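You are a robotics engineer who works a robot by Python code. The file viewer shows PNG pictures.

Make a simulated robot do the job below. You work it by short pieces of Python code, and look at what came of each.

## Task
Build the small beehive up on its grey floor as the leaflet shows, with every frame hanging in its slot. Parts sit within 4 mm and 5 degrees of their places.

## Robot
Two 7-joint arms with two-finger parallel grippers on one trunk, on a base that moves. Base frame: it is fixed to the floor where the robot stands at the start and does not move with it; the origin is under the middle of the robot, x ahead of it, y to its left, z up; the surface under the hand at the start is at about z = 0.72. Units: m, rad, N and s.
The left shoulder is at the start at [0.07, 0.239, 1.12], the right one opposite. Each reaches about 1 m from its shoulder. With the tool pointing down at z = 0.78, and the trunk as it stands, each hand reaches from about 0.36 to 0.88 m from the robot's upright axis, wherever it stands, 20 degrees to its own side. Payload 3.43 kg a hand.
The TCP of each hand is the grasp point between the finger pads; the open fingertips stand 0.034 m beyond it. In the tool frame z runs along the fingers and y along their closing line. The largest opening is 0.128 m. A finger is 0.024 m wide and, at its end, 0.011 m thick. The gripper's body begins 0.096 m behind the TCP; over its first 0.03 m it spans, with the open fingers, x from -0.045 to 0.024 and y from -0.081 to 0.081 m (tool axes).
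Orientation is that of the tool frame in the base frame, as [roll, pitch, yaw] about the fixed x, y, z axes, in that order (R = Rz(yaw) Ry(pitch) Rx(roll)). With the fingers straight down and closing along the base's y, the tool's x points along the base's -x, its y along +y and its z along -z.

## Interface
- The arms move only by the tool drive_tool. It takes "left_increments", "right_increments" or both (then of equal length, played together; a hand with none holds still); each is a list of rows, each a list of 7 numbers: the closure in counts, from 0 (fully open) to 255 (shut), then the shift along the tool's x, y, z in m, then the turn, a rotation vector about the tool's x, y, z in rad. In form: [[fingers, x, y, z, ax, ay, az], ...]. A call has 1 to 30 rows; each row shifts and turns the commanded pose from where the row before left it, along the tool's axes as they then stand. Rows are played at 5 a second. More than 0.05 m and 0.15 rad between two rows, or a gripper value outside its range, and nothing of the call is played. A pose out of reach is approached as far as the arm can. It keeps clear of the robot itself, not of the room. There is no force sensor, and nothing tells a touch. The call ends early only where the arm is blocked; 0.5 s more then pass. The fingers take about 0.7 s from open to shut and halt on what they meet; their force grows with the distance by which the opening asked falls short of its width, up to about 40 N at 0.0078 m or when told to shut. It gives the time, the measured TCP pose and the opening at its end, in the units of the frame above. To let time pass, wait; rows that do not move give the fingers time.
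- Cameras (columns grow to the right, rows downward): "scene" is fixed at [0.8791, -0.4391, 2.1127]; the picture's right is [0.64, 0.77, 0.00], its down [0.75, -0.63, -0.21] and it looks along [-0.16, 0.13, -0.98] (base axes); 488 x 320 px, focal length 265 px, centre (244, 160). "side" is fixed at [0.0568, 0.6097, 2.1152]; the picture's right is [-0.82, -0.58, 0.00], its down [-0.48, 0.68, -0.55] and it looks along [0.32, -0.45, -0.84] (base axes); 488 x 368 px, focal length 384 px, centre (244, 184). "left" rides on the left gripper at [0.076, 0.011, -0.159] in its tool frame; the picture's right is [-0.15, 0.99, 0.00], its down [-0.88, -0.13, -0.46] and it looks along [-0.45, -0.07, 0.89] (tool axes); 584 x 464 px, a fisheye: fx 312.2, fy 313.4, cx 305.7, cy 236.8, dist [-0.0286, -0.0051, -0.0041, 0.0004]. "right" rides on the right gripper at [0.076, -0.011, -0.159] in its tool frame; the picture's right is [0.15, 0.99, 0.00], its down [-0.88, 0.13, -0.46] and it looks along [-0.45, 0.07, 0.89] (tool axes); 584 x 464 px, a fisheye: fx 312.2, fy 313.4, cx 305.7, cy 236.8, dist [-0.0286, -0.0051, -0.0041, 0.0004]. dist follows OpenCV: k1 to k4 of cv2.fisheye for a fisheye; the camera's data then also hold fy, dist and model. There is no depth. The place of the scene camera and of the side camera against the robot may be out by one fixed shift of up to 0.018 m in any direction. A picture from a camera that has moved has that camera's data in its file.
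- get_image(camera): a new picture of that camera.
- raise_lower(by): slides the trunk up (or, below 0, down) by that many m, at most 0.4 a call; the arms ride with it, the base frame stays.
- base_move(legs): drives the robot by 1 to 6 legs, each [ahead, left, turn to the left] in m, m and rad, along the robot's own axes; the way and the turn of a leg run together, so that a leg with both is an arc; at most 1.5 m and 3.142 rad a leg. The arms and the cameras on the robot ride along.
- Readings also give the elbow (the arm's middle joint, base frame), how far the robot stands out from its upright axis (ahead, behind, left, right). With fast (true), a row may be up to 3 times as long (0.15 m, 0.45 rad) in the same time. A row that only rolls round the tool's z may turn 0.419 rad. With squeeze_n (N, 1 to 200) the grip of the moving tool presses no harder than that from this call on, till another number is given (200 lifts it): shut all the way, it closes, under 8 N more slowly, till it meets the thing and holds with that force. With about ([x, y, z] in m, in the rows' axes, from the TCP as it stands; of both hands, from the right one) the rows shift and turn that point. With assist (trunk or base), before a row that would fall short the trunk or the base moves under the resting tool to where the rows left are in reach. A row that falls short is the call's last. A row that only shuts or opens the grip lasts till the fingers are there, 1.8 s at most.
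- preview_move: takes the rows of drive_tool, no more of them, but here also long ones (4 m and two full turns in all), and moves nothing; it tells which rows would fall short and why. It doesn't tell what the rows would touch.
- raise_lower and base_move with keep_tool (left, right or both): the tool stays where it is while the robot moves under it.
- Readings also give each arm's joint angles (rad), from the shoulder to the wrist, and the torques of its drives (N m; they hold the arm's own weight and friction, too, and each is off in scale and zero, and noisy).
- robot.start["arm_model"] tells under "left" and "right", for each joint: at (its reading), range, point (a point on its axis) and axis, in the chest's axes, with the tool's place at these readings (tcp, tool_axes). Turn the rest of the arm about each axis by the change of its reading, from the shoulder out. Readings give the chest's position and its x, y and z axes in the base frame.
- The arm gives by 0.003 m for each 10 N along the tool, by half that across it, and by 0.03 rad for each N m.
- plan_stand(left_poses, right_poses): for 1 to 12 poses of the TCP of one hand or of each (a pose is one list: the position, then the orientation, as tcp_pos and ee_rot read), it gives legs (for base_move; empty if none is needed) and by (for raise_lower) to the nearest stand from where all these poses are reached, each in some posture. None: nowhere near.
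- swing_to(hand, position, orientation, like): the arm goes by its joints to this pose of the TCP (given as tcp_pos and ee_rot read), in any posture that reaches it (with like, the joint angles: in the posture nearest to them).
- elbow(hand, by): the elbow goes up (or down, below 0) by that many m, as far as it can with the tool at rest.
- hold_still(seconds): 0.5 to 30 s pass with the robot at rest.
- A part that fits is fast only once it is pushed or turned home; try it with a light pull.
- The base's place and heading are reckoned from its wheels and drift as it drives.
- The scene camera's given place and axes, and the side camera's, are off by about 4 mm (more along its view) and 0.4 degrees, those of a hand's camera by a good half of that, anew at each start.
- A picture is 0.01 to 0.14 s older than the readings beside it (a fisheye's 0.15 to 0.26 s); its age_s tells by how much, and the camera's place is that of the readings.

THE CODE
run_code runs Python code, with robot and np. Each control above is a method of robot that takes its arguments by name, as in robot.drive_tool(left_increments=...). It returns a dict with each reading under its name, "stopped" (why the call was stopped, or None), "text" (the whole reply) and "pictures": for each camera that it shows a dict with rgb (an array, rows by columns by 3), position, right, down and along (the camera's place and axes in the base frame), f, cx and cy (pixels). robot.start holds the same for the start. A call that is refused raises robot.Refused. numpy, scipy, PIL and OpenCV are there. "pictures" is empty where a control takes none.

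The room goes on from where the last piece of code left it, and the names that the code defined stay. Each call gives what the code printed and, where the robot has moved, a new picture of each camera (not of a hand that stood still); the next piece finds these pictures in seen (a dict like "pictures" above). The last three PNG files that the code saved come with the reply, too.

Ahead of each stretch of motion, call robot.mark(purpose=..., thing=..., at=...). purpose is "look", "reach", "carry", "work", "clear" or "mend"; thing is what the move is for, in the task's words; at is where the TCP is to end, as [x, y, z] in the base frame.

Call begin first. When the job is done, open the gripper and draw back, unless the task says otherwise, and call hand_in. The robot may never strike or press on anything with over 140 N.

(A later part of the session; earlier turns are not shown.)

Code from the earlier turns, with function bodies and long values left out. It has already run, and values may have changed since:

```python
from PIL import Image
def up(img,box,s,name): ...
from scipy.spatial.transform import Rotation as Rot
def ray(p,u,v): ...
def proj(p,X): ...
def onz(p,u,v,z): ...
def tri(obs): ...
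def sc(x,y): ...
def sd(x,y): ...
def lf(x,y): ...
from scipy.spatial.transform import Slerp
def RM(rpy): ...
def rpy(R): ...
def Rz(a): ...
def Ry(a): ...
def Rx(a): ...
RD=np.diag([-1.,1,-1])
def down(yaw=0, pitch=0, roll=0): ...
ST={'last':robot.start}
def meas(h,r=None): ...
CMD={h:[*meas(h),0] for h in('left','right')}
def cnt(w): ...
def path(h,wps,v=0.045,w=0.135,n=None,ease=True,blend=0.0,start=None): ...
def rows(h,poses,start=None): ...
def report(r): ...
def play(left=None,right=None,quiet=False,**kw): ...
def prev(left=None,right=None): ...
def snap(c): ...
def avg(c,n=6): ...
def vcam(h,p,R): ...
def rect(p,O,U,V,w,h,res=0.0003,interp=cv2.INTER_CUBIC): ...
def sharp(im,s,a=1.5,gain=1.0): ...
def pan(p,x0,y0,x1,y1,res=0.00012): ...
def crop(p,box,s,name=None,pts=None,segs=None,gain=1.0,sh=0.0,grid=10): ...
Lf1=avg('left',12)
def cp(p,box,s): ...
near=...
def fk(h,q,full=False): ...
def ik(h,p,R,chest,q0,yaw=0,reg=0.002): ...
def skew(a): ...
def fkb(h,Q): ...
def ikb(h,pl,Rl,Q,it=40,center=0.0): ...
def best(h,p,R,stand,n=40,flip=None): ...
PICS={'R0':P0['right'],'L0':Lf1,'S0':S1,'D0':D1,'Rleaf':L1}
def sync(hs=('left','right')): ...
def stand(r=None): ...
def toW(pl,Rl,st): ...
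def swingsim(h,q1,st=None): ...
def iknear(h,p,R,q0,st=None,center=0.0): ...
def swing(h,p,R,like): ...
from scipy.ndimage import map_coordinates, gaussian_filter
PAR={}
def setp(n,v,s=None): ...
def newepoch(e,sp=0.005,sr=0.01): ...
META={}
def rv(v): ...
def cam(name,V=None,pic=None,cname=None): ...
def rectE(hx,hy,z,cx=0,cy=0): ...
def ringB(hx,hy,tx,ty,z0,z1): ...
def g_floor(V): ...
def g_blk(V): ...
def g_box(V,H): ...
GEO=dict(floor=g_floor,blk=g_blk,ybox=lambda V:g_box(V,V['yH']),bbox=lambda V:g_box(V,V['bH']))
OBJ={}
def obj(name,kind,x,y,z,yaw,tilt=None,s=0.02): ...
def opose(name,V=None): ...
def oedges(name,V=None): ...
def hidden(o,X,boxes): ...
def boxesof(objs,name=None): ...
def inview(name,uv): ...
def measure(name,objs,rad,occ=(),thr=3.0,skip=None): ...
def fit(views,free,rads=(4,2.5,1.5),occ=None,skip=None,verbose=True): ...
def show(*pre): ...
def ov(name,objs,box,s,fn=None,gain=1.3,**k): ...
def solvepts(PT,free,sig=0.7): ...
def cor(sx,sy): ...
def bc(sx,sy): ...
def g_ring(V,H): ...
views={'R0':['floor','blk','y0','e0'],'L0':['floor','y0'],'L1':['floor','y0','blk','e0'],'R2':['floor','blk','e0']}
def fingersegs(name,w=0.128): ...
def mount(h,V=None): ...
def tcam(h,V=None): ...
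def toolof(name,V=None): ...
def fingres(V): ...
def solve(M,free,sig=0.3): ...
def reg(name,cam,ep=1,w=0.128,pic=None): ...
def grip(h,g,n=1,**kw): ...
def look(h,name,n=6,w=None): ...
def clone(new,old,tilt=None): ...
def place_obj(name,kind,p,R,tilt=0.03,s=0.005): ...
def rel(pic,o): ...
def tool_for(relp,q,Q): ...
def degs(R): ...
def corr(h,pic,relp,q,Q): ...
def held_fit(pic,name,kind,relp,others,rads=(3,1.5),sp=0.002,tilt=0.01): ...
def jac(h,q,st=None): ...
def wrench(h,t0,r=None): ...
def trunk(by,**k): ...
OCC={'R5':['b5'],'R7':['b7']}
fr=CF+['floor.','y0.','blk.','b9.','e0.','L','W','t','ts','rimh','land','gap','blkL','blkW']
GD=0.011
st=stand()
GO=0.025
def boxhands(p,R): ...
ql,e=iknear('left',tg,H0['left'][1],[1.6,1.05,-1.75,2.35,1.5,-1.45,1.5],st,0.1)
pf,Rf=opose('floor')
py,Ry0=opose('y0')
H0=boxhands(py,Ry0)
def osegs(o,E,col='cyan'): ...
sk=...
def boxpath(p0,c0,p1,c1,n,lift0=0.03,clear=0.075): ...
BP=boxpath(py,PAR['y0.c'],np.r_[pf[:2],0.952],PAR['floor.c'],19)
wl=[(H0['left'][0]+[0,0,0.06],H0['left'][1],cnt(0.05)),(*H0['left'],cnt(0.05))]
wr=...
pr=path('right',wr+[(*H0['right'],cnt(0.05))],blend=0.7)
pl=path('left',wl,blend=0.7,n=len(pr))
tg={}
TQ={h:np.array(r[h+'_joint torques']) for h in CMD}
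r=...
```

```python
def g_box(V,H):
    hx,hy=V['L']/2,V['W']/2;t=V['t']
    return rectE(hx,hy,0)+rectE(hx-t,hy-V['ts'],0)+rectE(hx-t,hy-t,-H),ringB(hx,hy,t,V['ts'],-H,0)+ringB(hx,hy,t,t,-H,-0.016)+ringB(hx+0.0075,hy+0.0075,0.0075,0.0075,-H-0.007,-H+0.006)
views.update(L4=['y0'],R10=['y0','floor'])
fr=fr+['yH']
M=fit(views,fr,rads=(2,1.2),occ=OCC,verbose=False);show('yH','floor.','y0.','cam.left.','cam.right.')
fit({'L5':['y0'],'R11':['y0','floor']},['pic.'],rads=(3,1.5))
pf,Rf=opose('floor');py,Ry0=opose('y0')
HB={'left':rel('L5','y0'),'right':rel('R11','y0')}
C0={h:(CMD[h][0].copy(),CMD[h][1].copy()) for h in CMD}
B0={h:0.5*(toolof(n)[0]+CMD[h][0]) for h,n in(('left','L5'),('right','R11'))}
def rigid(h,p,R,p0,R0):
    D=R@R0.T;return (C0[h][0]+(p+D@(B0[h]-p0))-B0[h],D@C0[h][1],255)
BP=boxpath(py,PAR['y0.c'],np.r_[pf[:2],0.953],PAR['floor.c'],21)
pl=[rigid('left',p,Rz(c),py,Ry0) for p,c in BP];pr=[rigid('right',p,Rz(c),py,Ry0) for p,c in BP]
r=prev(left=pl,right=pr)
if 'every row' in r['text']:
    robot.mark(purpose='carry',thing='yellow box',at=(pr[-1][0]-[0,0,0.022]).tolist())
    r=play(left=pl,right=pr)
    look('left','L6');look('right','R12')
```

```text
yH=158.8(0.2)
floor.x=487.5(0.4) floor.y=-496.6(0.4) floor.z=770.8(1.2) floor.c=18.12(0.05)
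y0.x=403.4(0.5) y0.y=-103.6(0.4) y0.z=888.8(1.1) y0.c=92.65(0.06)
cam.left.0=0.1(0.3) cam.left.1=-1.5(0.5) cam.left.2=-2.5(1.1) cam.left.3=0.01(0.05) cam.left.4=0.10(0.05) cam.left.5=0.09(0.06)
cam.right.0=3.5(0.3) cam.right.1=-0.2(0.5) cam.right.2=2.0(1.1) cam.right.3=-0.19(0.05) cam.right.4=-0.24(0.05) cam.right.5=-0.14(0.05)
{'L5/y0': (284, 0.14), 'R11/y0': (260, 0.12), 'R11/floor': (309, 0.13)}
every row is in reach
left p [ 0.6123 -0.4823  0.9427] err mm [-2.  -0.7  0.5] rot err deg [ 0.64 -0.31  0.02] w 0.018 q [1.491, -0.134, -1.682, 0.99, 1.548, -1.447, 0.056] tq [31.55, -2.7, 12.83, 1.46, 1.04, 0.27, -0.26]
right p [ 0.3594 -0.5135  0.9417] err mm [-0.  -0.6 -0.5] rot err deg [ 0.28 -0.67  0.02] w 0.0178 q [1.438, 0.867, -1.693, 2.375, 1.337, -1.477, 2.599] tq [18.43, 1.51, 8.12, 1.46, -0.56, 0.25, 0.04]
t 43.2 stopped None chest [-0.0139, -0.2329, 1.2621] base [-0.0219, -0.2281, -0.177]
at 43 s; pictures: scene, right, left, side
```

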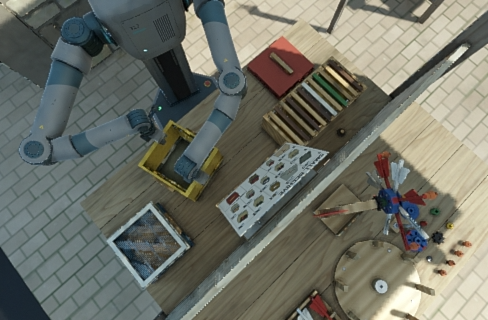

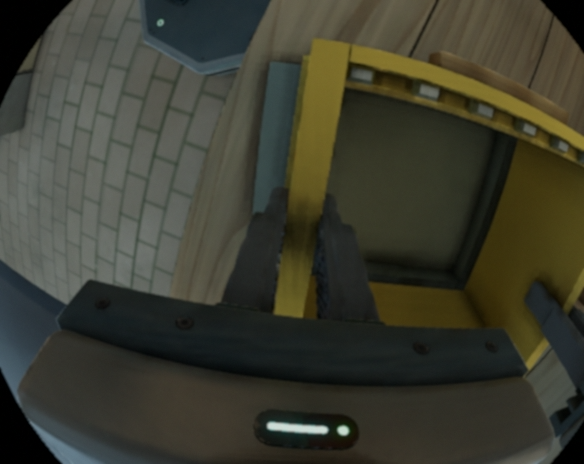

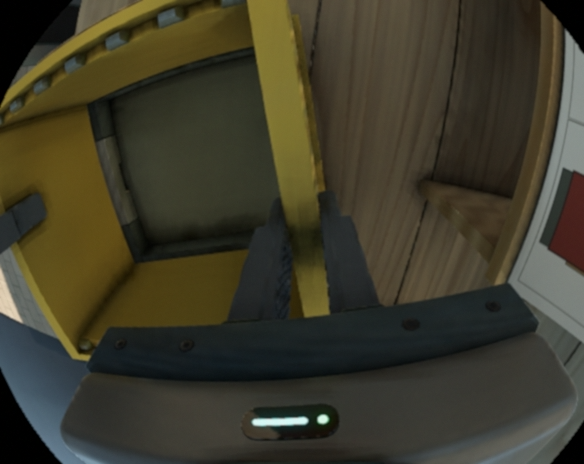

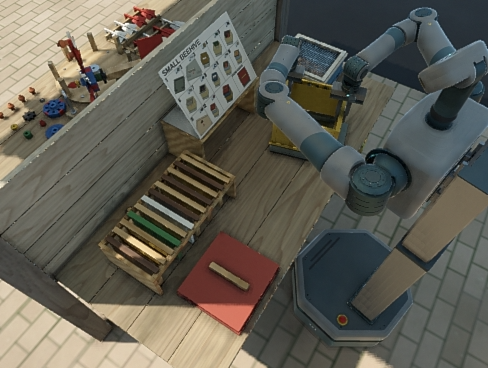

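```python
def box_now(pl_,pr_,name,kind='ybox',HB_=None):
    HB_=HB_ or HB;E=[]
    for h,n in(('left',pl_),('right',pr_)):
        p,R=toolof(n);E.append((p+R@HB_[h][0],R@HB_[h][1]))
    print('from hands',[(e[0],degs(e[1]@Rf.T)) for e in E])
    place_obj(name,kind,(E[0][0]+E[1][0])/2,Rot.from_matrix([e[1] for e in E]).mean().as_matrix(),0.01,0.003)
box_now('L6','R12','y1')
M=fit({'L6':['y1','floor','b9'],'R12':['y1','floor']},['pic.','y1.'],rads=(3,2,1.2));show('y1.','pic.L6.','pic.R12.')
def offs(o,base,H):
    p,R=opose(o);q,Q=opose(base);print(o,'top',((p-q)@Q*1e3).round(1),'bottom',((p-H*R[:,2]-q)@Q*1e3).round(1),'rot',degs(Q.T@R))
offs('y1','floor',0.166)
def ovm(name,M,box,s,fn,gain=2.0,objs=()):
    pts=[uv for m in M if m[0]==name for uv in m[4][::2]]
    return crop(cam(name),box,s,fn,segs=[e for o in objs for e in oedges(o)],pts=pts,gain=gain,grid=20)
ovm('R12',M,(230,20,584,330),4.3,'a.png',objs=['floor'])
ovm('L6',M,(40,0,340,320),4.3,'b.png',objs=['floor'])
```

```text
from hands [(array([ 0.4859, -0.4971,  0.9506]), array([ 0.5 , -0.48,  0.1 ])), (array([ 0.4847, -0.4981,  0.9517]), array([ 0.21, -0.31,  0.07]))]
{'L6/y1': (285, 0.14), 'L6/floor': (89, 0.26), 'L6/b9': (61, 0.19), 'R12/y1': (269, 0.18), 'R12/floor': (208, 0.25)}
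y1.x=485.3(0.2) y1.y=-498.2(0.2) y1.z=951.0(0.2) y1.a=0.17(0.07) y1.b=-0.43(0.07) y1.c=18.24(0.06)
pic.L6.0=-0.3(0.3) pic.L6.1=-0.8(0.4) pic.L6.2=0.2(0.4) pic.L6.3=-0.09(0.06) pic.L6.4=0.15(0.05) pic.L6.5=-0.02(0.05)
pic.R12.0=0.3(0.3) pic.R12.1=-0.2(0.4) pic.R12.2=-0.5(0.3) pic.R12.3=-0.00(0.06) pic.R12.4=-0.08(0.05) pic.R12.5=-0.06(0.05)
y1 top [ -2.7  -0.8 180.2] bottom [-1.4 -0.2 14.2] rot [ 0.17 -0.43  0.12]
at 43 s; pictures: a.png, b.png
```

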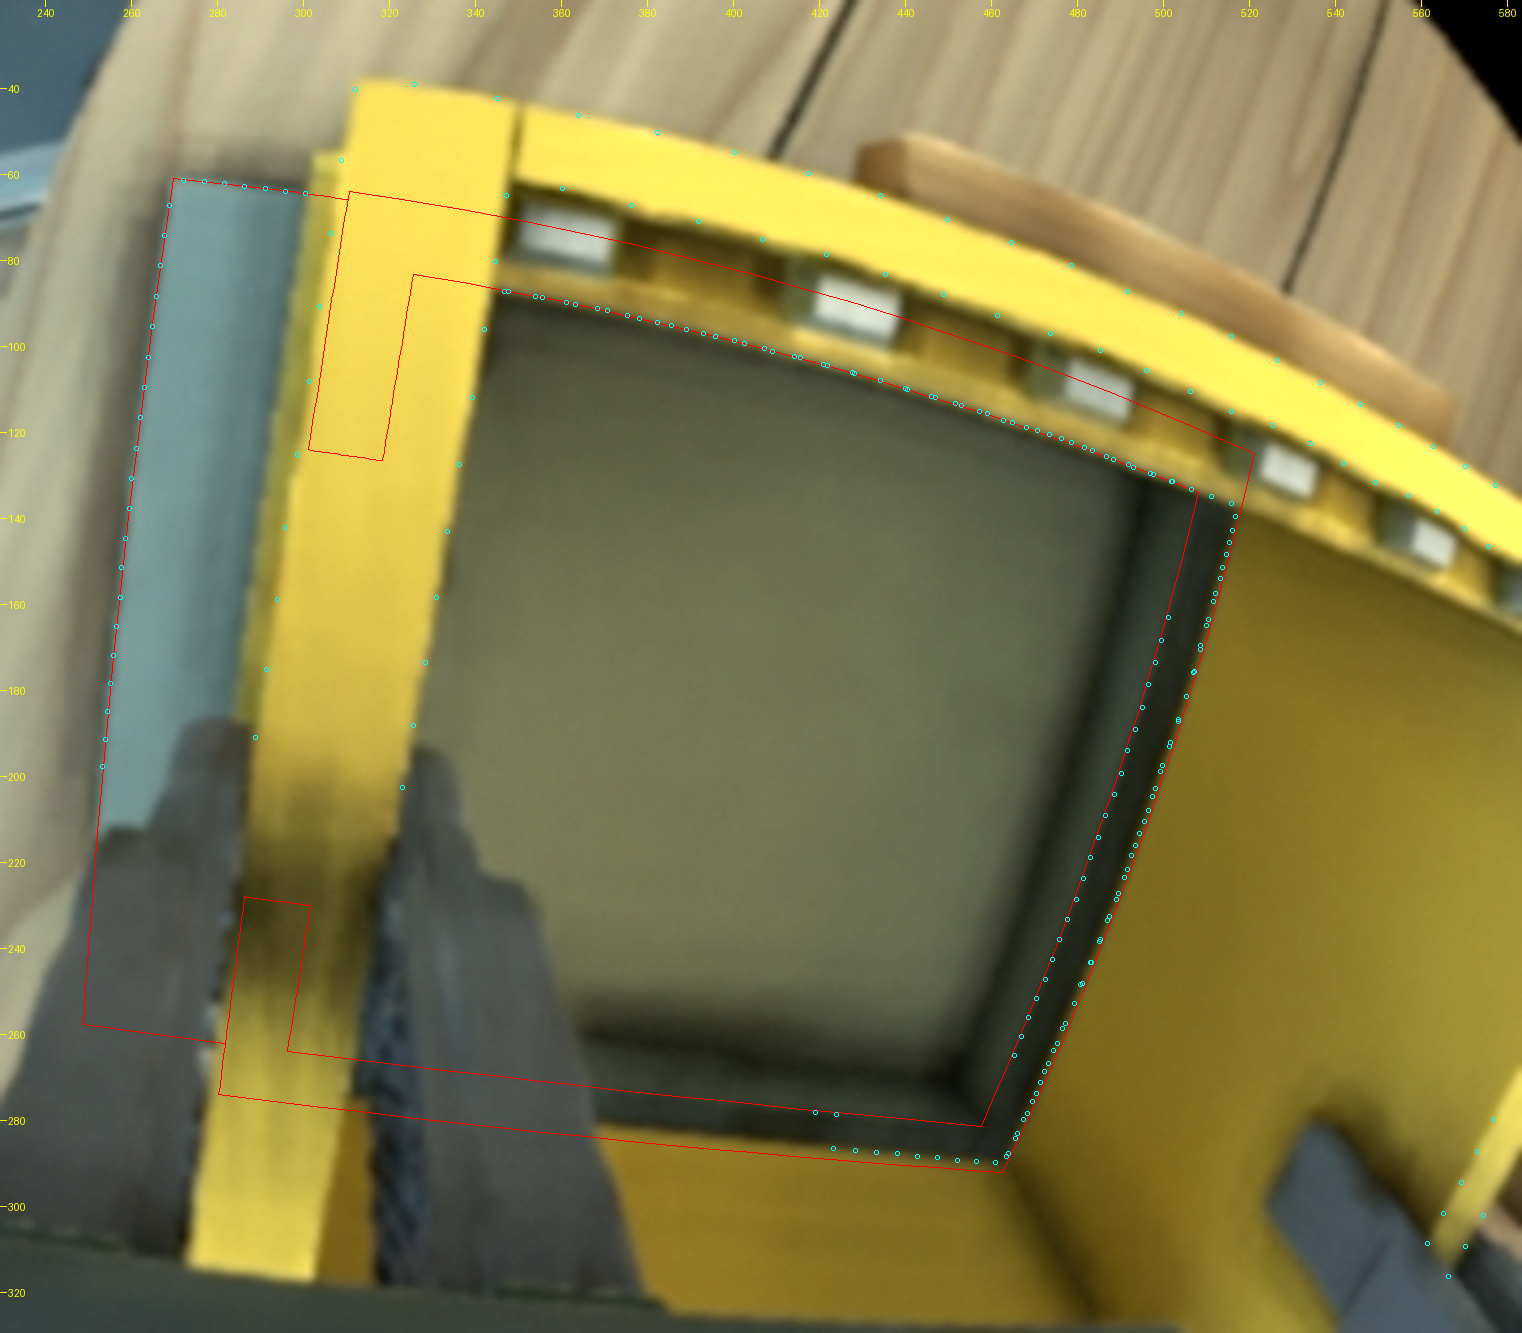

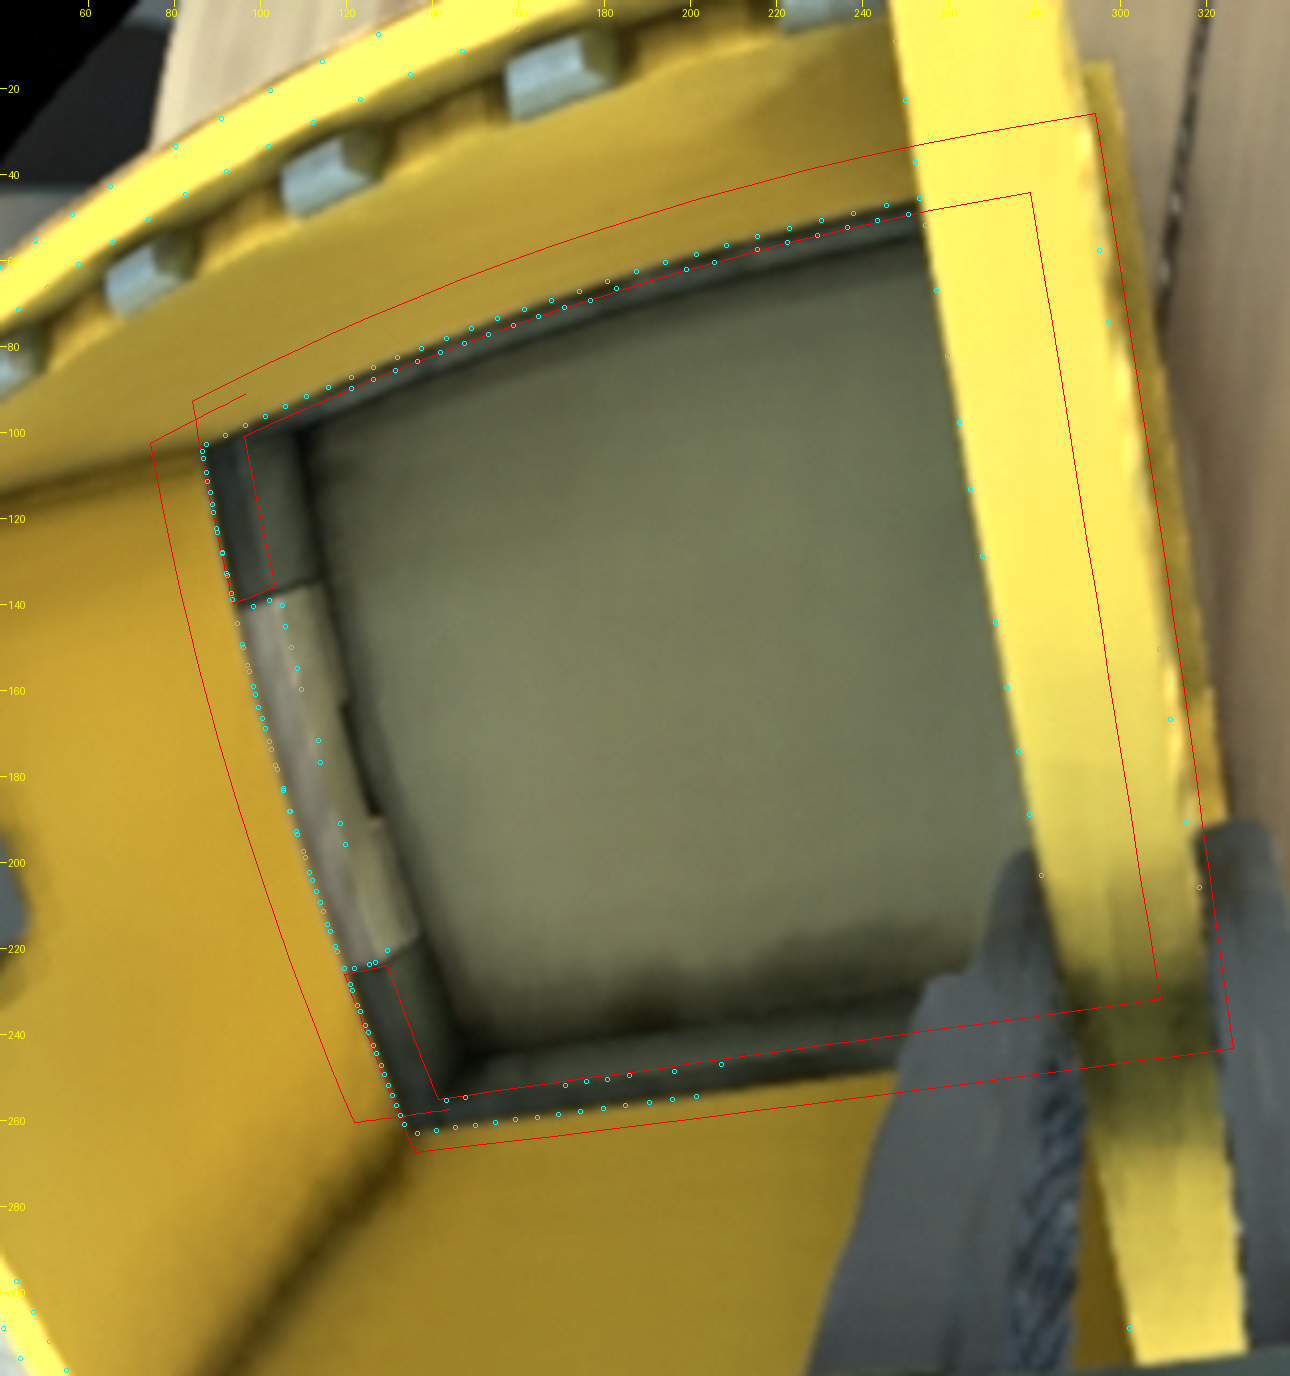

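```python
_src_hidden=hidden
def measure(name,objs,rad,occ=(),thr=3.0,skip=None):
    c=cam(name);G=PICS[name]['g'];out=[];allo=list(objs)+list(occ)
    for o in objs:
        inf=lambda B,m:[(p,R,lo-m,hi+m) for p,R,lo,hi in B]
        B=boxesof([o],name)+inf(boxesof([x for x in allo if x!=o and not {OBJ[x],OBJ[o]}=={'floor','blk'}]),np.array([0.0035,0.0035,0.0005]))
        for i,(A,Bq) in enumerate(oedges(o)):
            if skip and skip(name,o,i): continue
            uvs=proj(c,A+np.linspace(0,1,8)[:,None]*(Bq-A));ln=np.linalg.norm(np.diff(uvs,axis=0),axis=1).sum()
            if ln<5: continue
            m=min(0.3,2.5/ln);t=np.linspace(m,1-m,int(np.clip(ln/2.5,3,80)));X=A+t[:,None]*(Bq-A)
            uv=proj(c,X);d=proj(c,X+1e-3*(Bq-A))-uv;d/=np.linalg.norm(d,axis=1)[:,None];nn=np.c_[-d[:,1],d[:,0]]
            ok=inview(name,uv)&~hidden(c['position'],X,B)
            if ok.sum()<3: continue
            t,uv,nn=t[ok],uv[ok],nn[ok];s=np.arange(-rad-0.75,rad+0.76,0.25)
            Q=uv[:,None]+s[None,:,None]*nn[:,None]
            I=np.stack([map_coordinates(G[...,k],[Q[...,1],Q[...,0]],order=1,mode='nearest') for k in range(3)],-1)
            g=np.linalg.norm(I[:,4:]-I[:,:-4],axis=2)/np.sqrt(3);g=gaussian_filter(g,(0.8,1.0),mode='nearest');s2=s[2:-2]
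            pk=np.zeros_like(g,bool);pk[:,1:-1]=(g[:,1:-1]>=g[:,:-2])&(g[:,1:-1]>g[:,2:])
            k=(g*pk*np.exp(-0.5*(s2/(0.8*rad))**2)).argmax(1);ii=np.arange(len(k));good=pk[ii,k]&(g[ii,k]>thr)
            k=np.clip(k,1,len(s2)-2);a_,b_,c_=g[ii,k-1],g[ii,k],g[ii,k+1]
            off=s2[k]+0.25*0.5*(a_-c_)/np.minimum(a_-2*b_+c_,-1e-6)
            if good.sum()<3: continue
            out.append((name,o,i,t[good],(uv+off[:,None]*nn)[good],nn[good]))
    return out
M=fit({'L6':['y1','floor'],'R12':['y1','floor']},['pic.','y1.'],rads=(2,1.2),occ={'L6':['b9']});offs('y1','floor',0.166)
def both_to(pl_,pr_,o,p,R):
    """commands that take held box o (as fitted in these pictures) to (p,R)"""
    p0,R0=opose(o);D=R@R0.T;out={}
    for h,n in(('left',pl_),('right',pr_)):
        a=toolof(n)[0];cp_,cR=META[n]['cmd'];out[h]=(cp_+(p+D@(a-p0))-a,D@cR,255)
    return out
zs=pf[2]+PAR['yH']
seq=[both_to('L6','R12','y1',np.r_[pf[:2],zs+dz],Rf) for dz in(0.018,0.015,0.012)]
TQ={h:np.array(ST['last'][h+'_joint torques']) for h in CMD}
r=play(left=[s['left'] for s in seq],right=[s['right'] for s in seq])
look('left','L7');look('right','R13')
HB={'left':rel('L6','y1'),'right':rel('R12','y1')}
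box_now('L7','R13','y2')
M=fit({'L7':['y2','floor'],'R13':['y2','floor']},['pic.','y2.'],rads=(3,2,1.2),occ={'L7':['b9']});offs('y2','floor',0.166)
for h in CMD: print(h,wrench(h,TQ[h]))
```

```text
{'L6/y1': (367, 0.16), 'L6/floor': (80, 0.17), 'R12/y1': (341, 0.19), 'R12/floor': (113, 0.09)}
y1 top [ -2.1  -0.5 178.4] bottom [-0.5 -0.1 12.4] rot [ 0.12 -0.56  0.14]
left p [ 0.6157 -0.4828  0.9334] err mm [-0.4 -2.  -0. ] rot err deg [ 0.39 -0.06 -0.06] w 0.018 q [1.473, -0.138, -1.679, 0.963, 1.546, -1.436, 0.03] tq [31.33, -2.98, 11.74, 0.76, 0.67, 0.5, -0.25]
right p [ 0.3622 -0.515   0.9365] err mm [ 1.  -3.5  0.7] rot err deg [-0.15 -0.42  0.05] w 0.0178 q [1.429, 0.853, -1.698, 2.356, 1.335, -1.482, 2.597] tq [18.51, 0.87, 8.17, 2.25, -0.35, 0.22, 0.06]
t 44.1 stopped None chest [-0.0139, -0.233, 1.2621] base [-0.0219, -0.228, -0.177]
from hands [(array([ 0.4888, -0.4984,  0.9433]), array([-0.24,  0.22,  0.01])), (array([ 0.4878, -0.497 ,  0.9437]), array([-0.17,  0.08,  0.04]))]
{'L7/y2': (363, 0.14), 'L7/floor': (37, 0.1), 'R13/y2': (337, 0.18), 'R13/floor': (131, 0.15)}
y2 top [  0.2  -1.6 173.2] bottom [-0.8 -1.6  7.2] rot [-0.02  0.33 -0.03]
left [-3.58  3.84  2.62 -0.8  -0.4  -0.01]
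right [ 1.58 -1.97 -1.17  0.44  0.16  0.02]
at 44 s; pictures: scene, right, left, side
```

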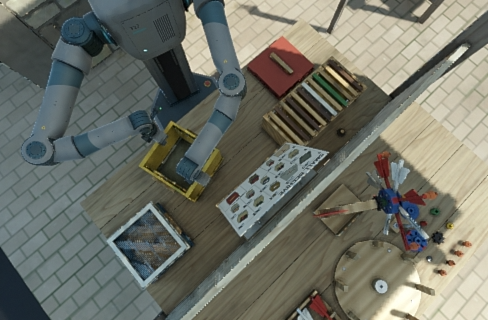

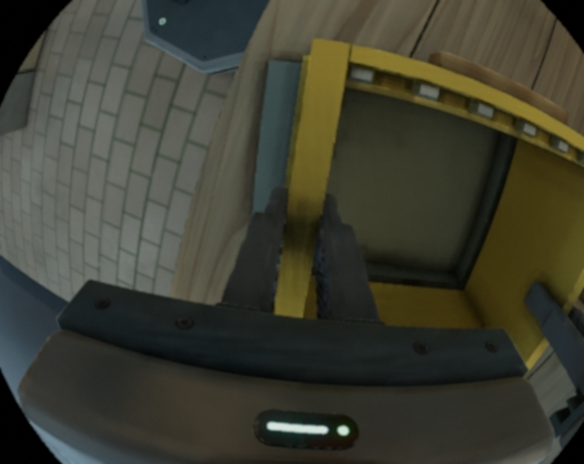

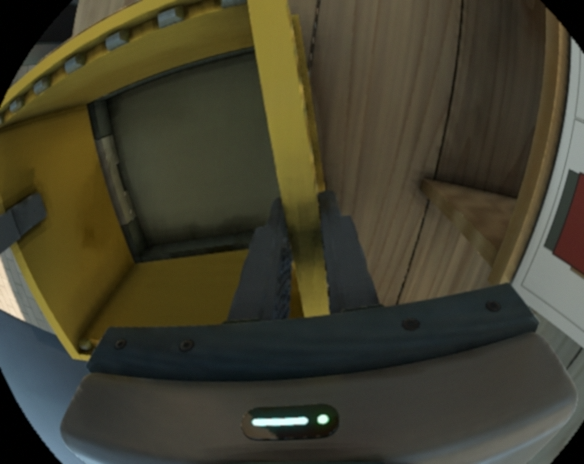

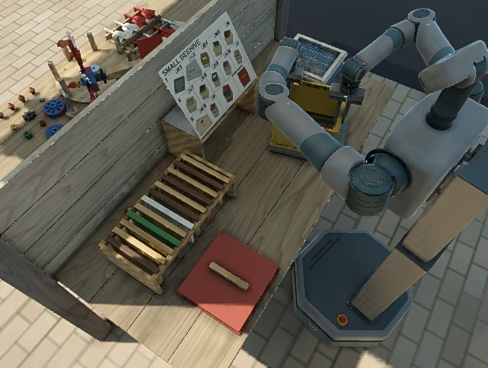

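```python
def step_box(prevp,prevo,dzs,names,newo,base='floor',H=None,occ=None,kind='ybox'):
    global HB
    pb_,Rb_=opose(base);H=H or PAR['yH']
    p0,R0=opose(prevo)
    # keep half of the measured tilt correction, centre the bottom
    Rn=Slerp([0,1],Rot.from_matrix([R0,Rb_]))(0.6).as_matrix()
    seq=[both_to(*prevp,prevo,pb_+[0,0,dz]+H*Rn[:,2],Rn) for dz in dzs]
    r=play(left=[s['left'] for s in seq],right=[s['right'] for s in seq])
    look('left',names[0]);look('right',names[1])
    HB={'left':rel(prevp[0],prevo),'right':rel(prevp[1],prevo)}
    box_now(*names,newo,kind)
    fit({names[0]:[newo,base],names[1]:[newo,base]},['pic.',newo+'.'],rads=(3,2,1.2),occ=occ);offs(newo,base,H+0.007)
    for h in CMD: print(h,wrench(h,TQ[h]))
TQ={h:np.array(ST['last'][h+'_joint torques']) for h in CMD}
step_box(('L7','R13'),'y2',(0.012,0.0095),('L8','R14'),'y3',occ={'L8':['b9']})
```

```text
left p [ 0.6152 -0.4814  0.9293] err mm [-0.6 -2.2  0.3] rot err deg [ 0.34 -0.12 -0.14] w 0.018 q [1.47, -0.133, -1.682, 0.974, 1.541, -1.433, 0.033] tq [32.97, -0.38, 12.32, -0.36, 0.03, 0.65, -0.28]
right p [ 0.3615 -0.5106  0.9318] err mm [ 0.6 -0.6  1.3] rot err deg [-0.04 -0.24 -0.08] w 0.0178 q [1.419, 0.848, -1.7, 2.358, 1.321, -1.478, 2.609] tq [17.11, 1.39, 7.22, 3.57, 0.65, -0.06, 0.05]
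t 45.5 stopped None chest [-0.0138, -0.2328, 1.2621] base [-0.0219, -0.228, -0.177]
from hands [(array([ 0.4884, -0.4957,  0.9405]), array([-0.02,  0.24, -0.16])), (array([ 0.4876, -0.4945,  0.939 ]), array([ 0.08,  0.31, -0.23]))]
{'L8/y3': (364, 0.15), 'L8/floor': (51, 0.13), 'R14/y3': (338, 0.25), 'R14/floor': (141, 0.18)}
y3 top [  0.7   0.5 167.8] bottom [-0.1  0.4  2. ] rot [-0.03  0.3  -0.15]
left [-2.2  -3.07 -1.98  0.7   0.13  0.03]
right [ 4.33  0.93 -0.62 -0.17 -0.02 -0.01]
at 45 s; pictures: scene, right, left, side
```

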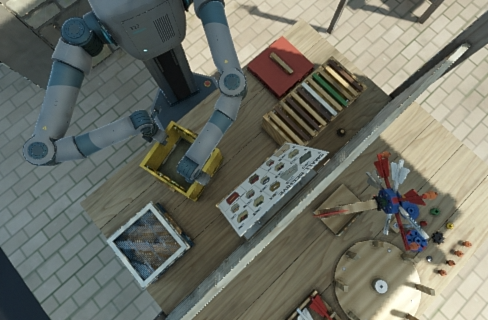

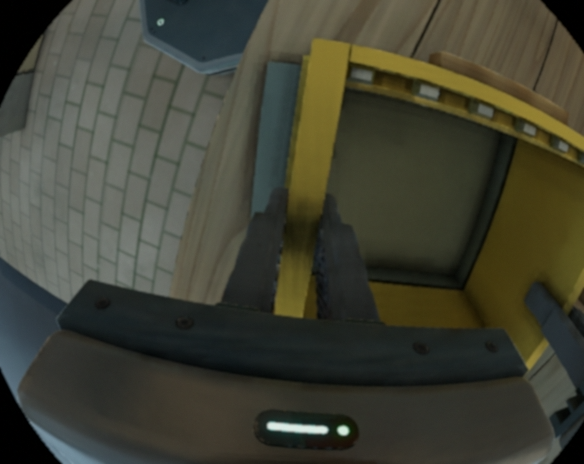

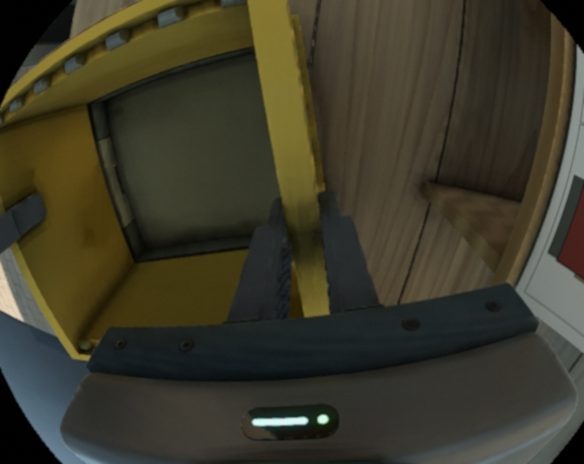

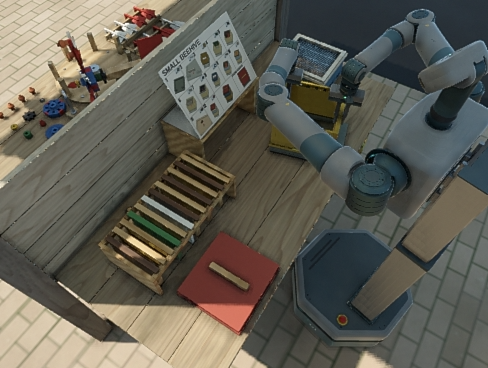

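```python
TQ={h:np.array(ST['last'][h+'_joint torques']) for h in CMD}
r=play(**{h:[(CMD[h][0]-[0,0,d],CMD[h][1],255) for d in(0.003,0.006,0.009,0.011)] for h in CMD})
look('left','L9');look('right','R15')
HB={'left':rel('L8','y3'),'right':rel('R14','y3')}
box_now('L9','R15','y4')
fit({'L9':['y4','floor'],'R15':['y4','floor']},['pic.','y4.'],rads=(3,2,1.2),occ={'L9':['b9']});offs('y4','floor',0.159)
for h in CMD: print(h,wrench(h,TQ[h]))
```

```text
left p [ 0.6139 -0.4815  0.9198] err mm [-1.9 -2.3  1.8] rot err deg [ 0.54 -0.17 -0.25] w 0.018 q [1.456, -0.138, -1.686, 0.96, 1.531, -1.424, 0.026] tq [30.03, -0.89, 10.76, -1.12, -0.15, 0.94, -0.27]
right p [ 0.362  -0.5118  0.9236] err mm [ 1.1 -1.8  4.1] rot err deg [ 0.1  -0.31 -0.19] w 0.0178 q [1.4, 0.846, -1.707, 2.347, 1.299, -1.468, 2.606] tq [14.65, -0.36, 5.47, 5.61, 2.18, 0.91, -0.02]
t 46.5 stopped None chest [-0.0146, -0.2328, 1.2616] base [-0.0219, -0.2281, -0.177]
from hands [(array([ 0.4873, -0.4959,  0.93  ]), array([-0.04,  0.13, -0.35])), (array([ 0.4872, -0.4961,  0.9324]), array([ 0.03,  0.07, -0.29]))]
{'L9/y4': (359, 0.15), 'R15/y4': (335, 0.15), 'R15/floor': (63, 0.11)}
y4 top [  0.3   0.2 160.7] bottom [0.3 0.3 1.7] rot [ 0.04 -0.01 -0.36]
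left [-4.4   5.38  6.53 -1.05 -0.77 -0.02]
right [ 4.17 -4.45  2.67 -0.23 -0.3  -0.07]
at 47 s; pictures: scene, right, left, side
```

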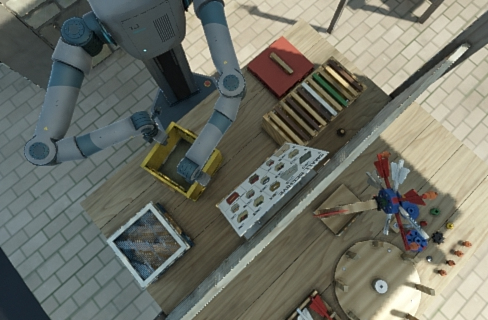

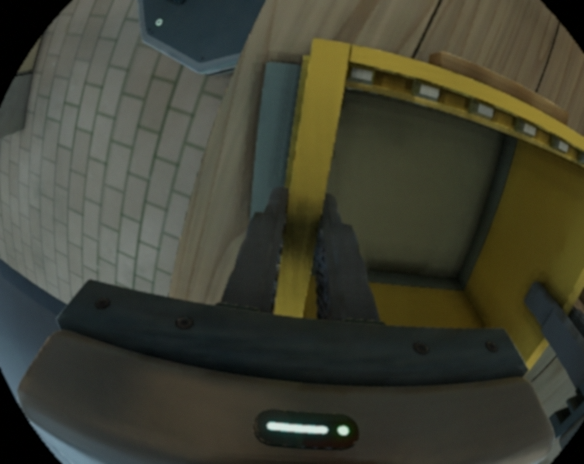

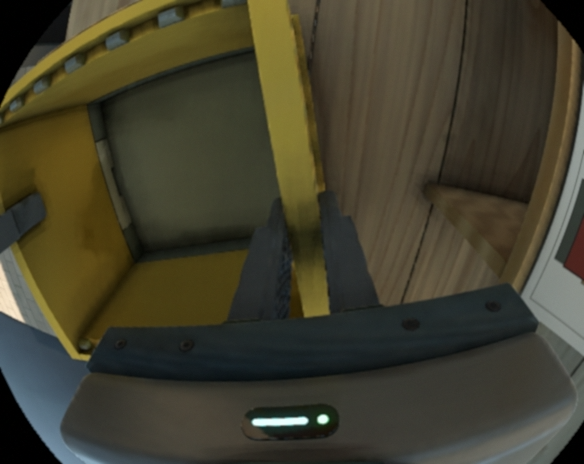

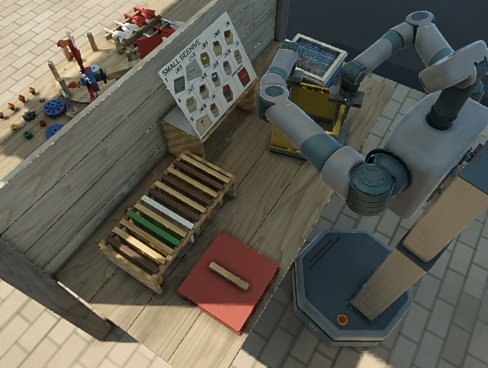

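```python
setp('fL',0.229,0.003);setp('fW',0.018,0.002);setp('fT',0.012,0.003)
def g_fr(V):
    hx,hy=V['fL']/2,V['fW']/2;return rectE(hx,hy,0),[((-hx,-hy,-0.012),(hx,hy,0)),((-hx+0.014,-hy,-0.08),(hx-0.014,hy,0))]
GEO['fr']=g_fr
a=cp(Lf1,(180,80),4);c0=cam('L0')
for i,n in enumerate(near):
    A=onz(c0,*a(*n)[1:],0.882);obj(f'f{i}','fr',A[0]+0.1145,A[1]+0.0052,0.882,2.65,s=0.005)
FR=[f'f{i}' for i in range(12)]
def samez(V): return np.array([V[f+'.z']-V['f0.z'] for f in FR[1:]])/0.0003
EXTRA=[fingres,samez]
fit({'L0':FR},[f+'.' for f in FR]+['fL','fW'],rads=(3,2),verbose=False)
fv={'L0':FR,'L1':FR[:6],'L2':FR[:9],'L3':FR[:6]}
M=fit(fv,[f+'.' for f in FR]+['fL','fW'],rads=(3,2,1.2),verbose=False)
EXTRA=[fingres]
for f in FR: show(f+'.')
show('fL','fW')
ims=[ov('L0',FR,(190,90,560,320),4),ov('L2',FR,(390,50,584,230),5)]
ims[0].save('a.png');ims[1].save('b.png')
E=[]
for k in range(-3,4):
    for s in(1,-1): E+=rectE(0.0055,0.004,-0.010,k*0.036,s*(PAR['W']/2-0.0135))
i1=crop(cam('R15'),(335,40,560,160),6.5,segs=osegs('y4',E,'red'),gain=1.8,grid=20);i2=crop(cam('L9'),(0,0,225,120),6.5,segs=osegs('y4',E,'red'),gain=1.8,grid=20)
Image.fromarray(np.vstack([i1,i2])).save('c.png')
```

```text
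f0.x=684.3(0.2) f0.y=-13.5(0.1) f0.z=881.8(0.1) f0.c=2.69(0.09)
f1.x=683.2(0.2) f1.y=24.9(0.1) f1.z=882.0(0.2) f1.c=2.60(0.10)
f2.x=680.7(0.2) f2.y=63.5(0.1) f2.z=881.8(0.2) f2.c=2.68(0.09)
f3.x=679.7(0.2) f3.y=102.2(0.1) f3.z=881.7(0.2) f3.c=2.53(0.10)
f4.x=677.1(0.2) f4.y=140.5(0.1) f4.z=881.8(0.2) f4.c=2.60(0.09)
f5.x=676.5(0.3) f5.y=179.0(0.2) f5.z=881.7(0.3) f5.c=2.66(0.12)
f6.x=673.4(0.2) f6.y=217.4(0.2) f6.z=881.7(0.3) f6.c=2.57(0.13)
f7.x=671.7(0.3) f7.y=256.1(0.3) f7.z=881.7(0.3) f7.c=2.60(0.22)
f8.x=670.3(0.3) f8.y=294.5(0.4) f8.z=881.7(0.3) f8.c=2.49(0.22)
f9.x=668.1(0.4) f9.y=333.3(0.4) f9.z=881.8(0.3) f9.c=2.69(0.31)
f10.x=666.7(0.4) f10.y=372.0(0.4) f10.z=881.8(0.3) f10.c=2.81(0.28)
f11.x=662.8(0.4) f11.y=409.7(0.4) f11.z=881.8(0.3) f11.c=2.64(0.29)
fL=232.0(0.2)
fW=20.6(0.1)
at 47 s; pictures: a.png, b.png, c.png
```

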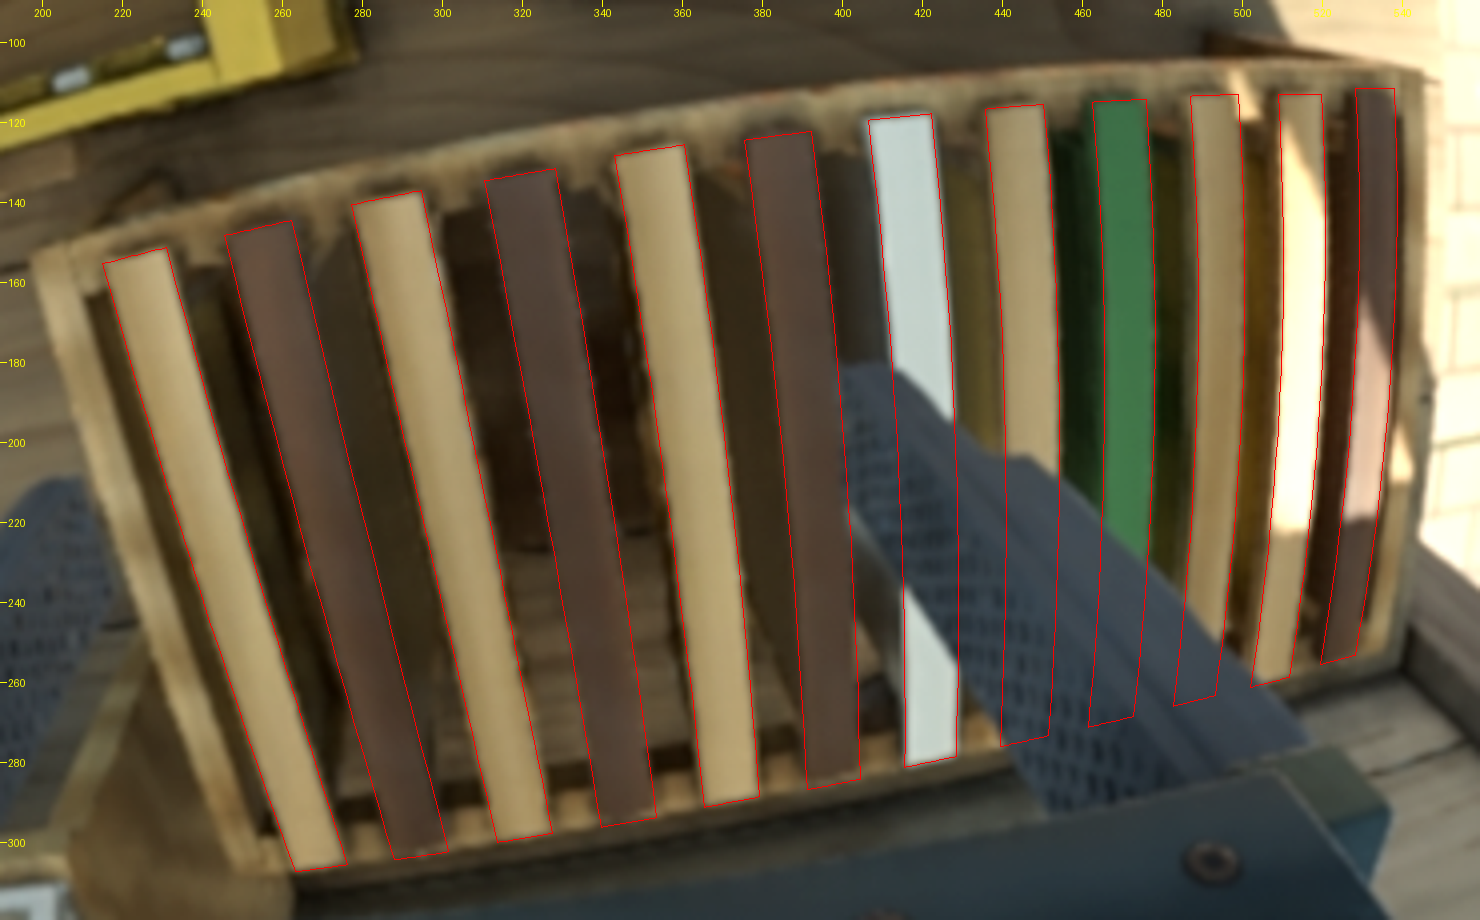

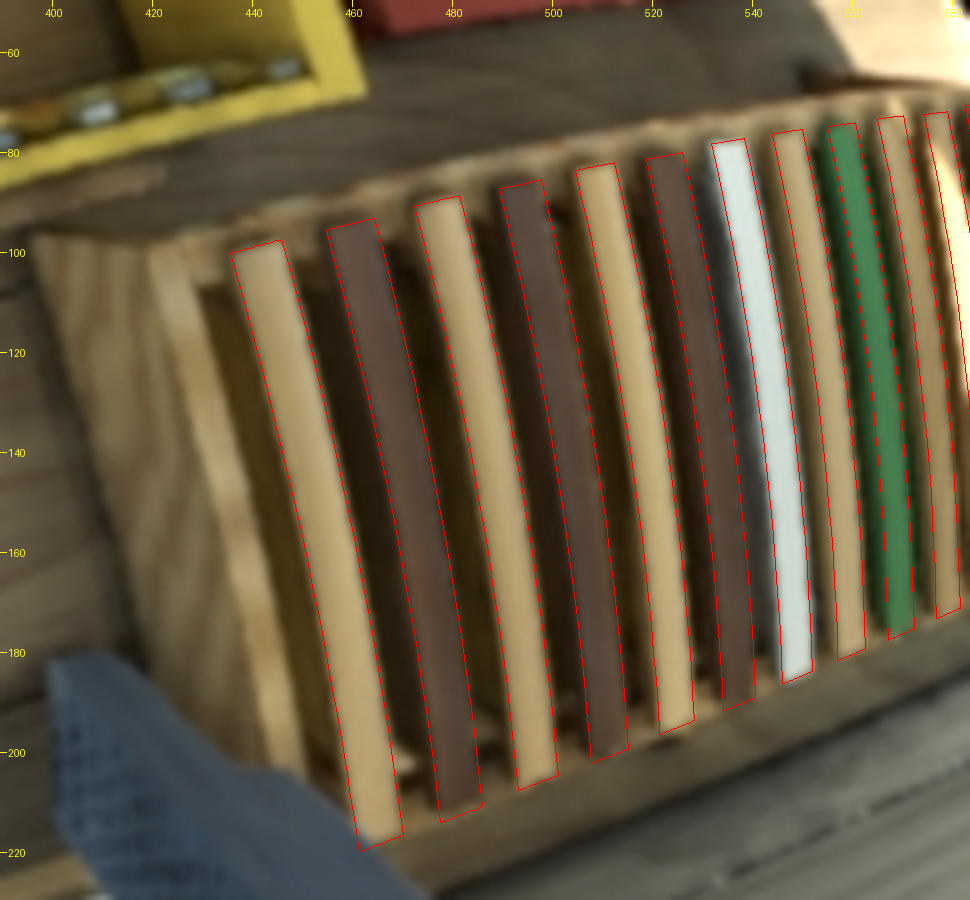

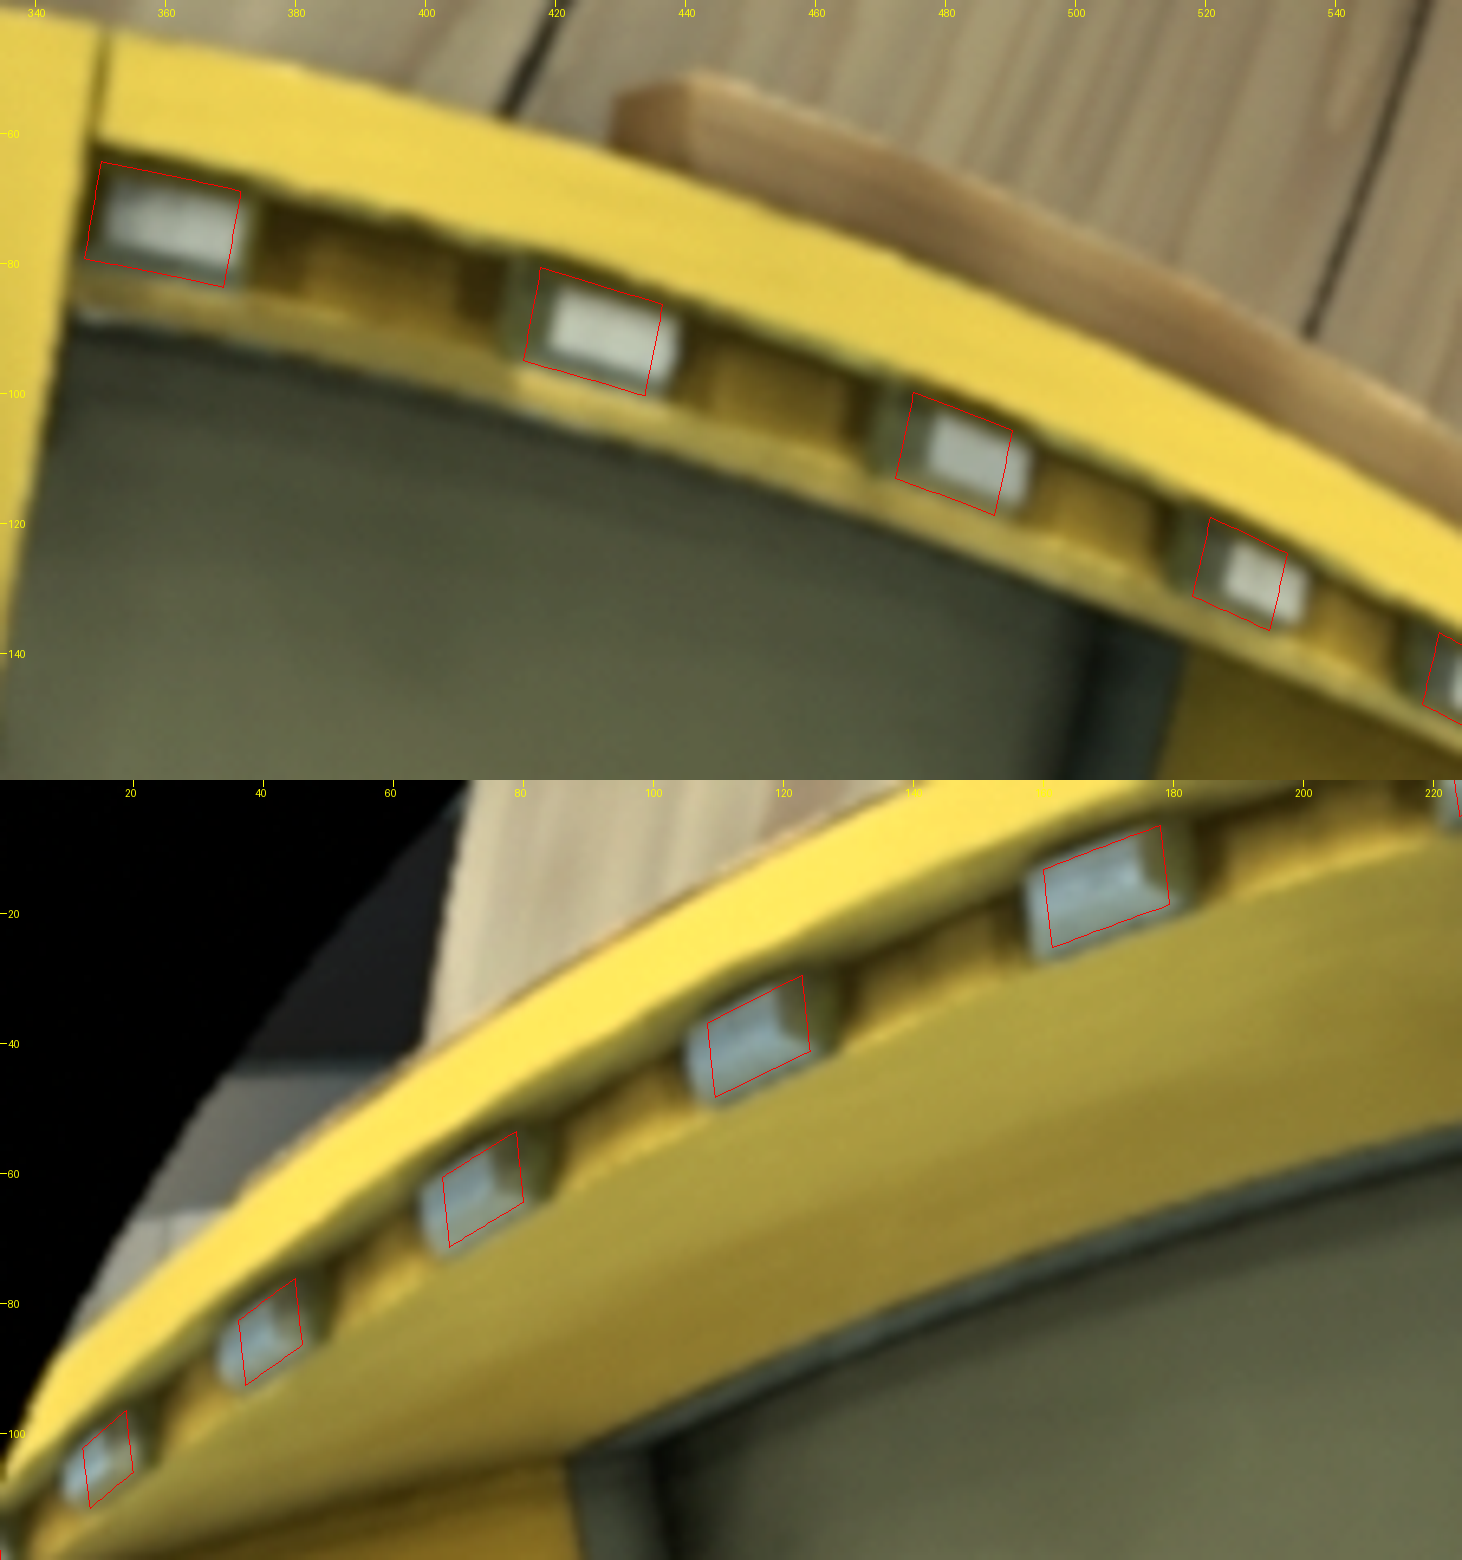

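```python
for n,v,s in(('pitch',0.0362,0.001),('sw',0.0105,0.002),('sz',0.006,0.003),('sd',0.005,0.002)): setp(n,v,s)
def g_sp(V):
    E=[]
    for k in range(-3,4):
        for s in(1,-1):
            e=rectE(V['sw']/2,V['sd']/2,-V['sz'],k*V['pitch'],s*(V['W']/2-V['ts']-V['sd']/2));E+=[e[1],e[3]]
    return E,g_box(V,0.16)[1][:4]
GEO['sp']=g_sp
for nm,o in(('s0','y0'),('s4','y4')):
    p,R=opose(o);place_obj(nm,'sp',p,R,0.001)
fit({'R15':['s4'],'L9':['s4'],'R11':['s0'],'L5':['s0'],'L3':['s0'],'L0':['s0']},['pitch','sw','sz'],rads=(2.5,1.5));show('pitch','sw','sz')
# leaflet stand
reg('Rleaf','right',0);reg('R1','right',1)
crop(cam('L2'),(190,200,470,330),5,'a.png',gain=1.5,grid=20)
crop(cam('L1'),(190,220,470,330),5,'b.png',gain=1.5,grid=20)
crop(cam('L0'),(10,230,290,360),5,'c.png',gain=1.5,grid=20)
```

```text
{'R15/s4': (27, 0.12), 'L9/s4': (18, 0.23), 'R11/s0': (27, 0.13), 'L5/s0': (21, 0.16)}
pitch=35.9(0.0)
sw=10.3(0.1)
sz=5.9(0.1)
at 47 s; pictures: a.png, b.png, c.png
```

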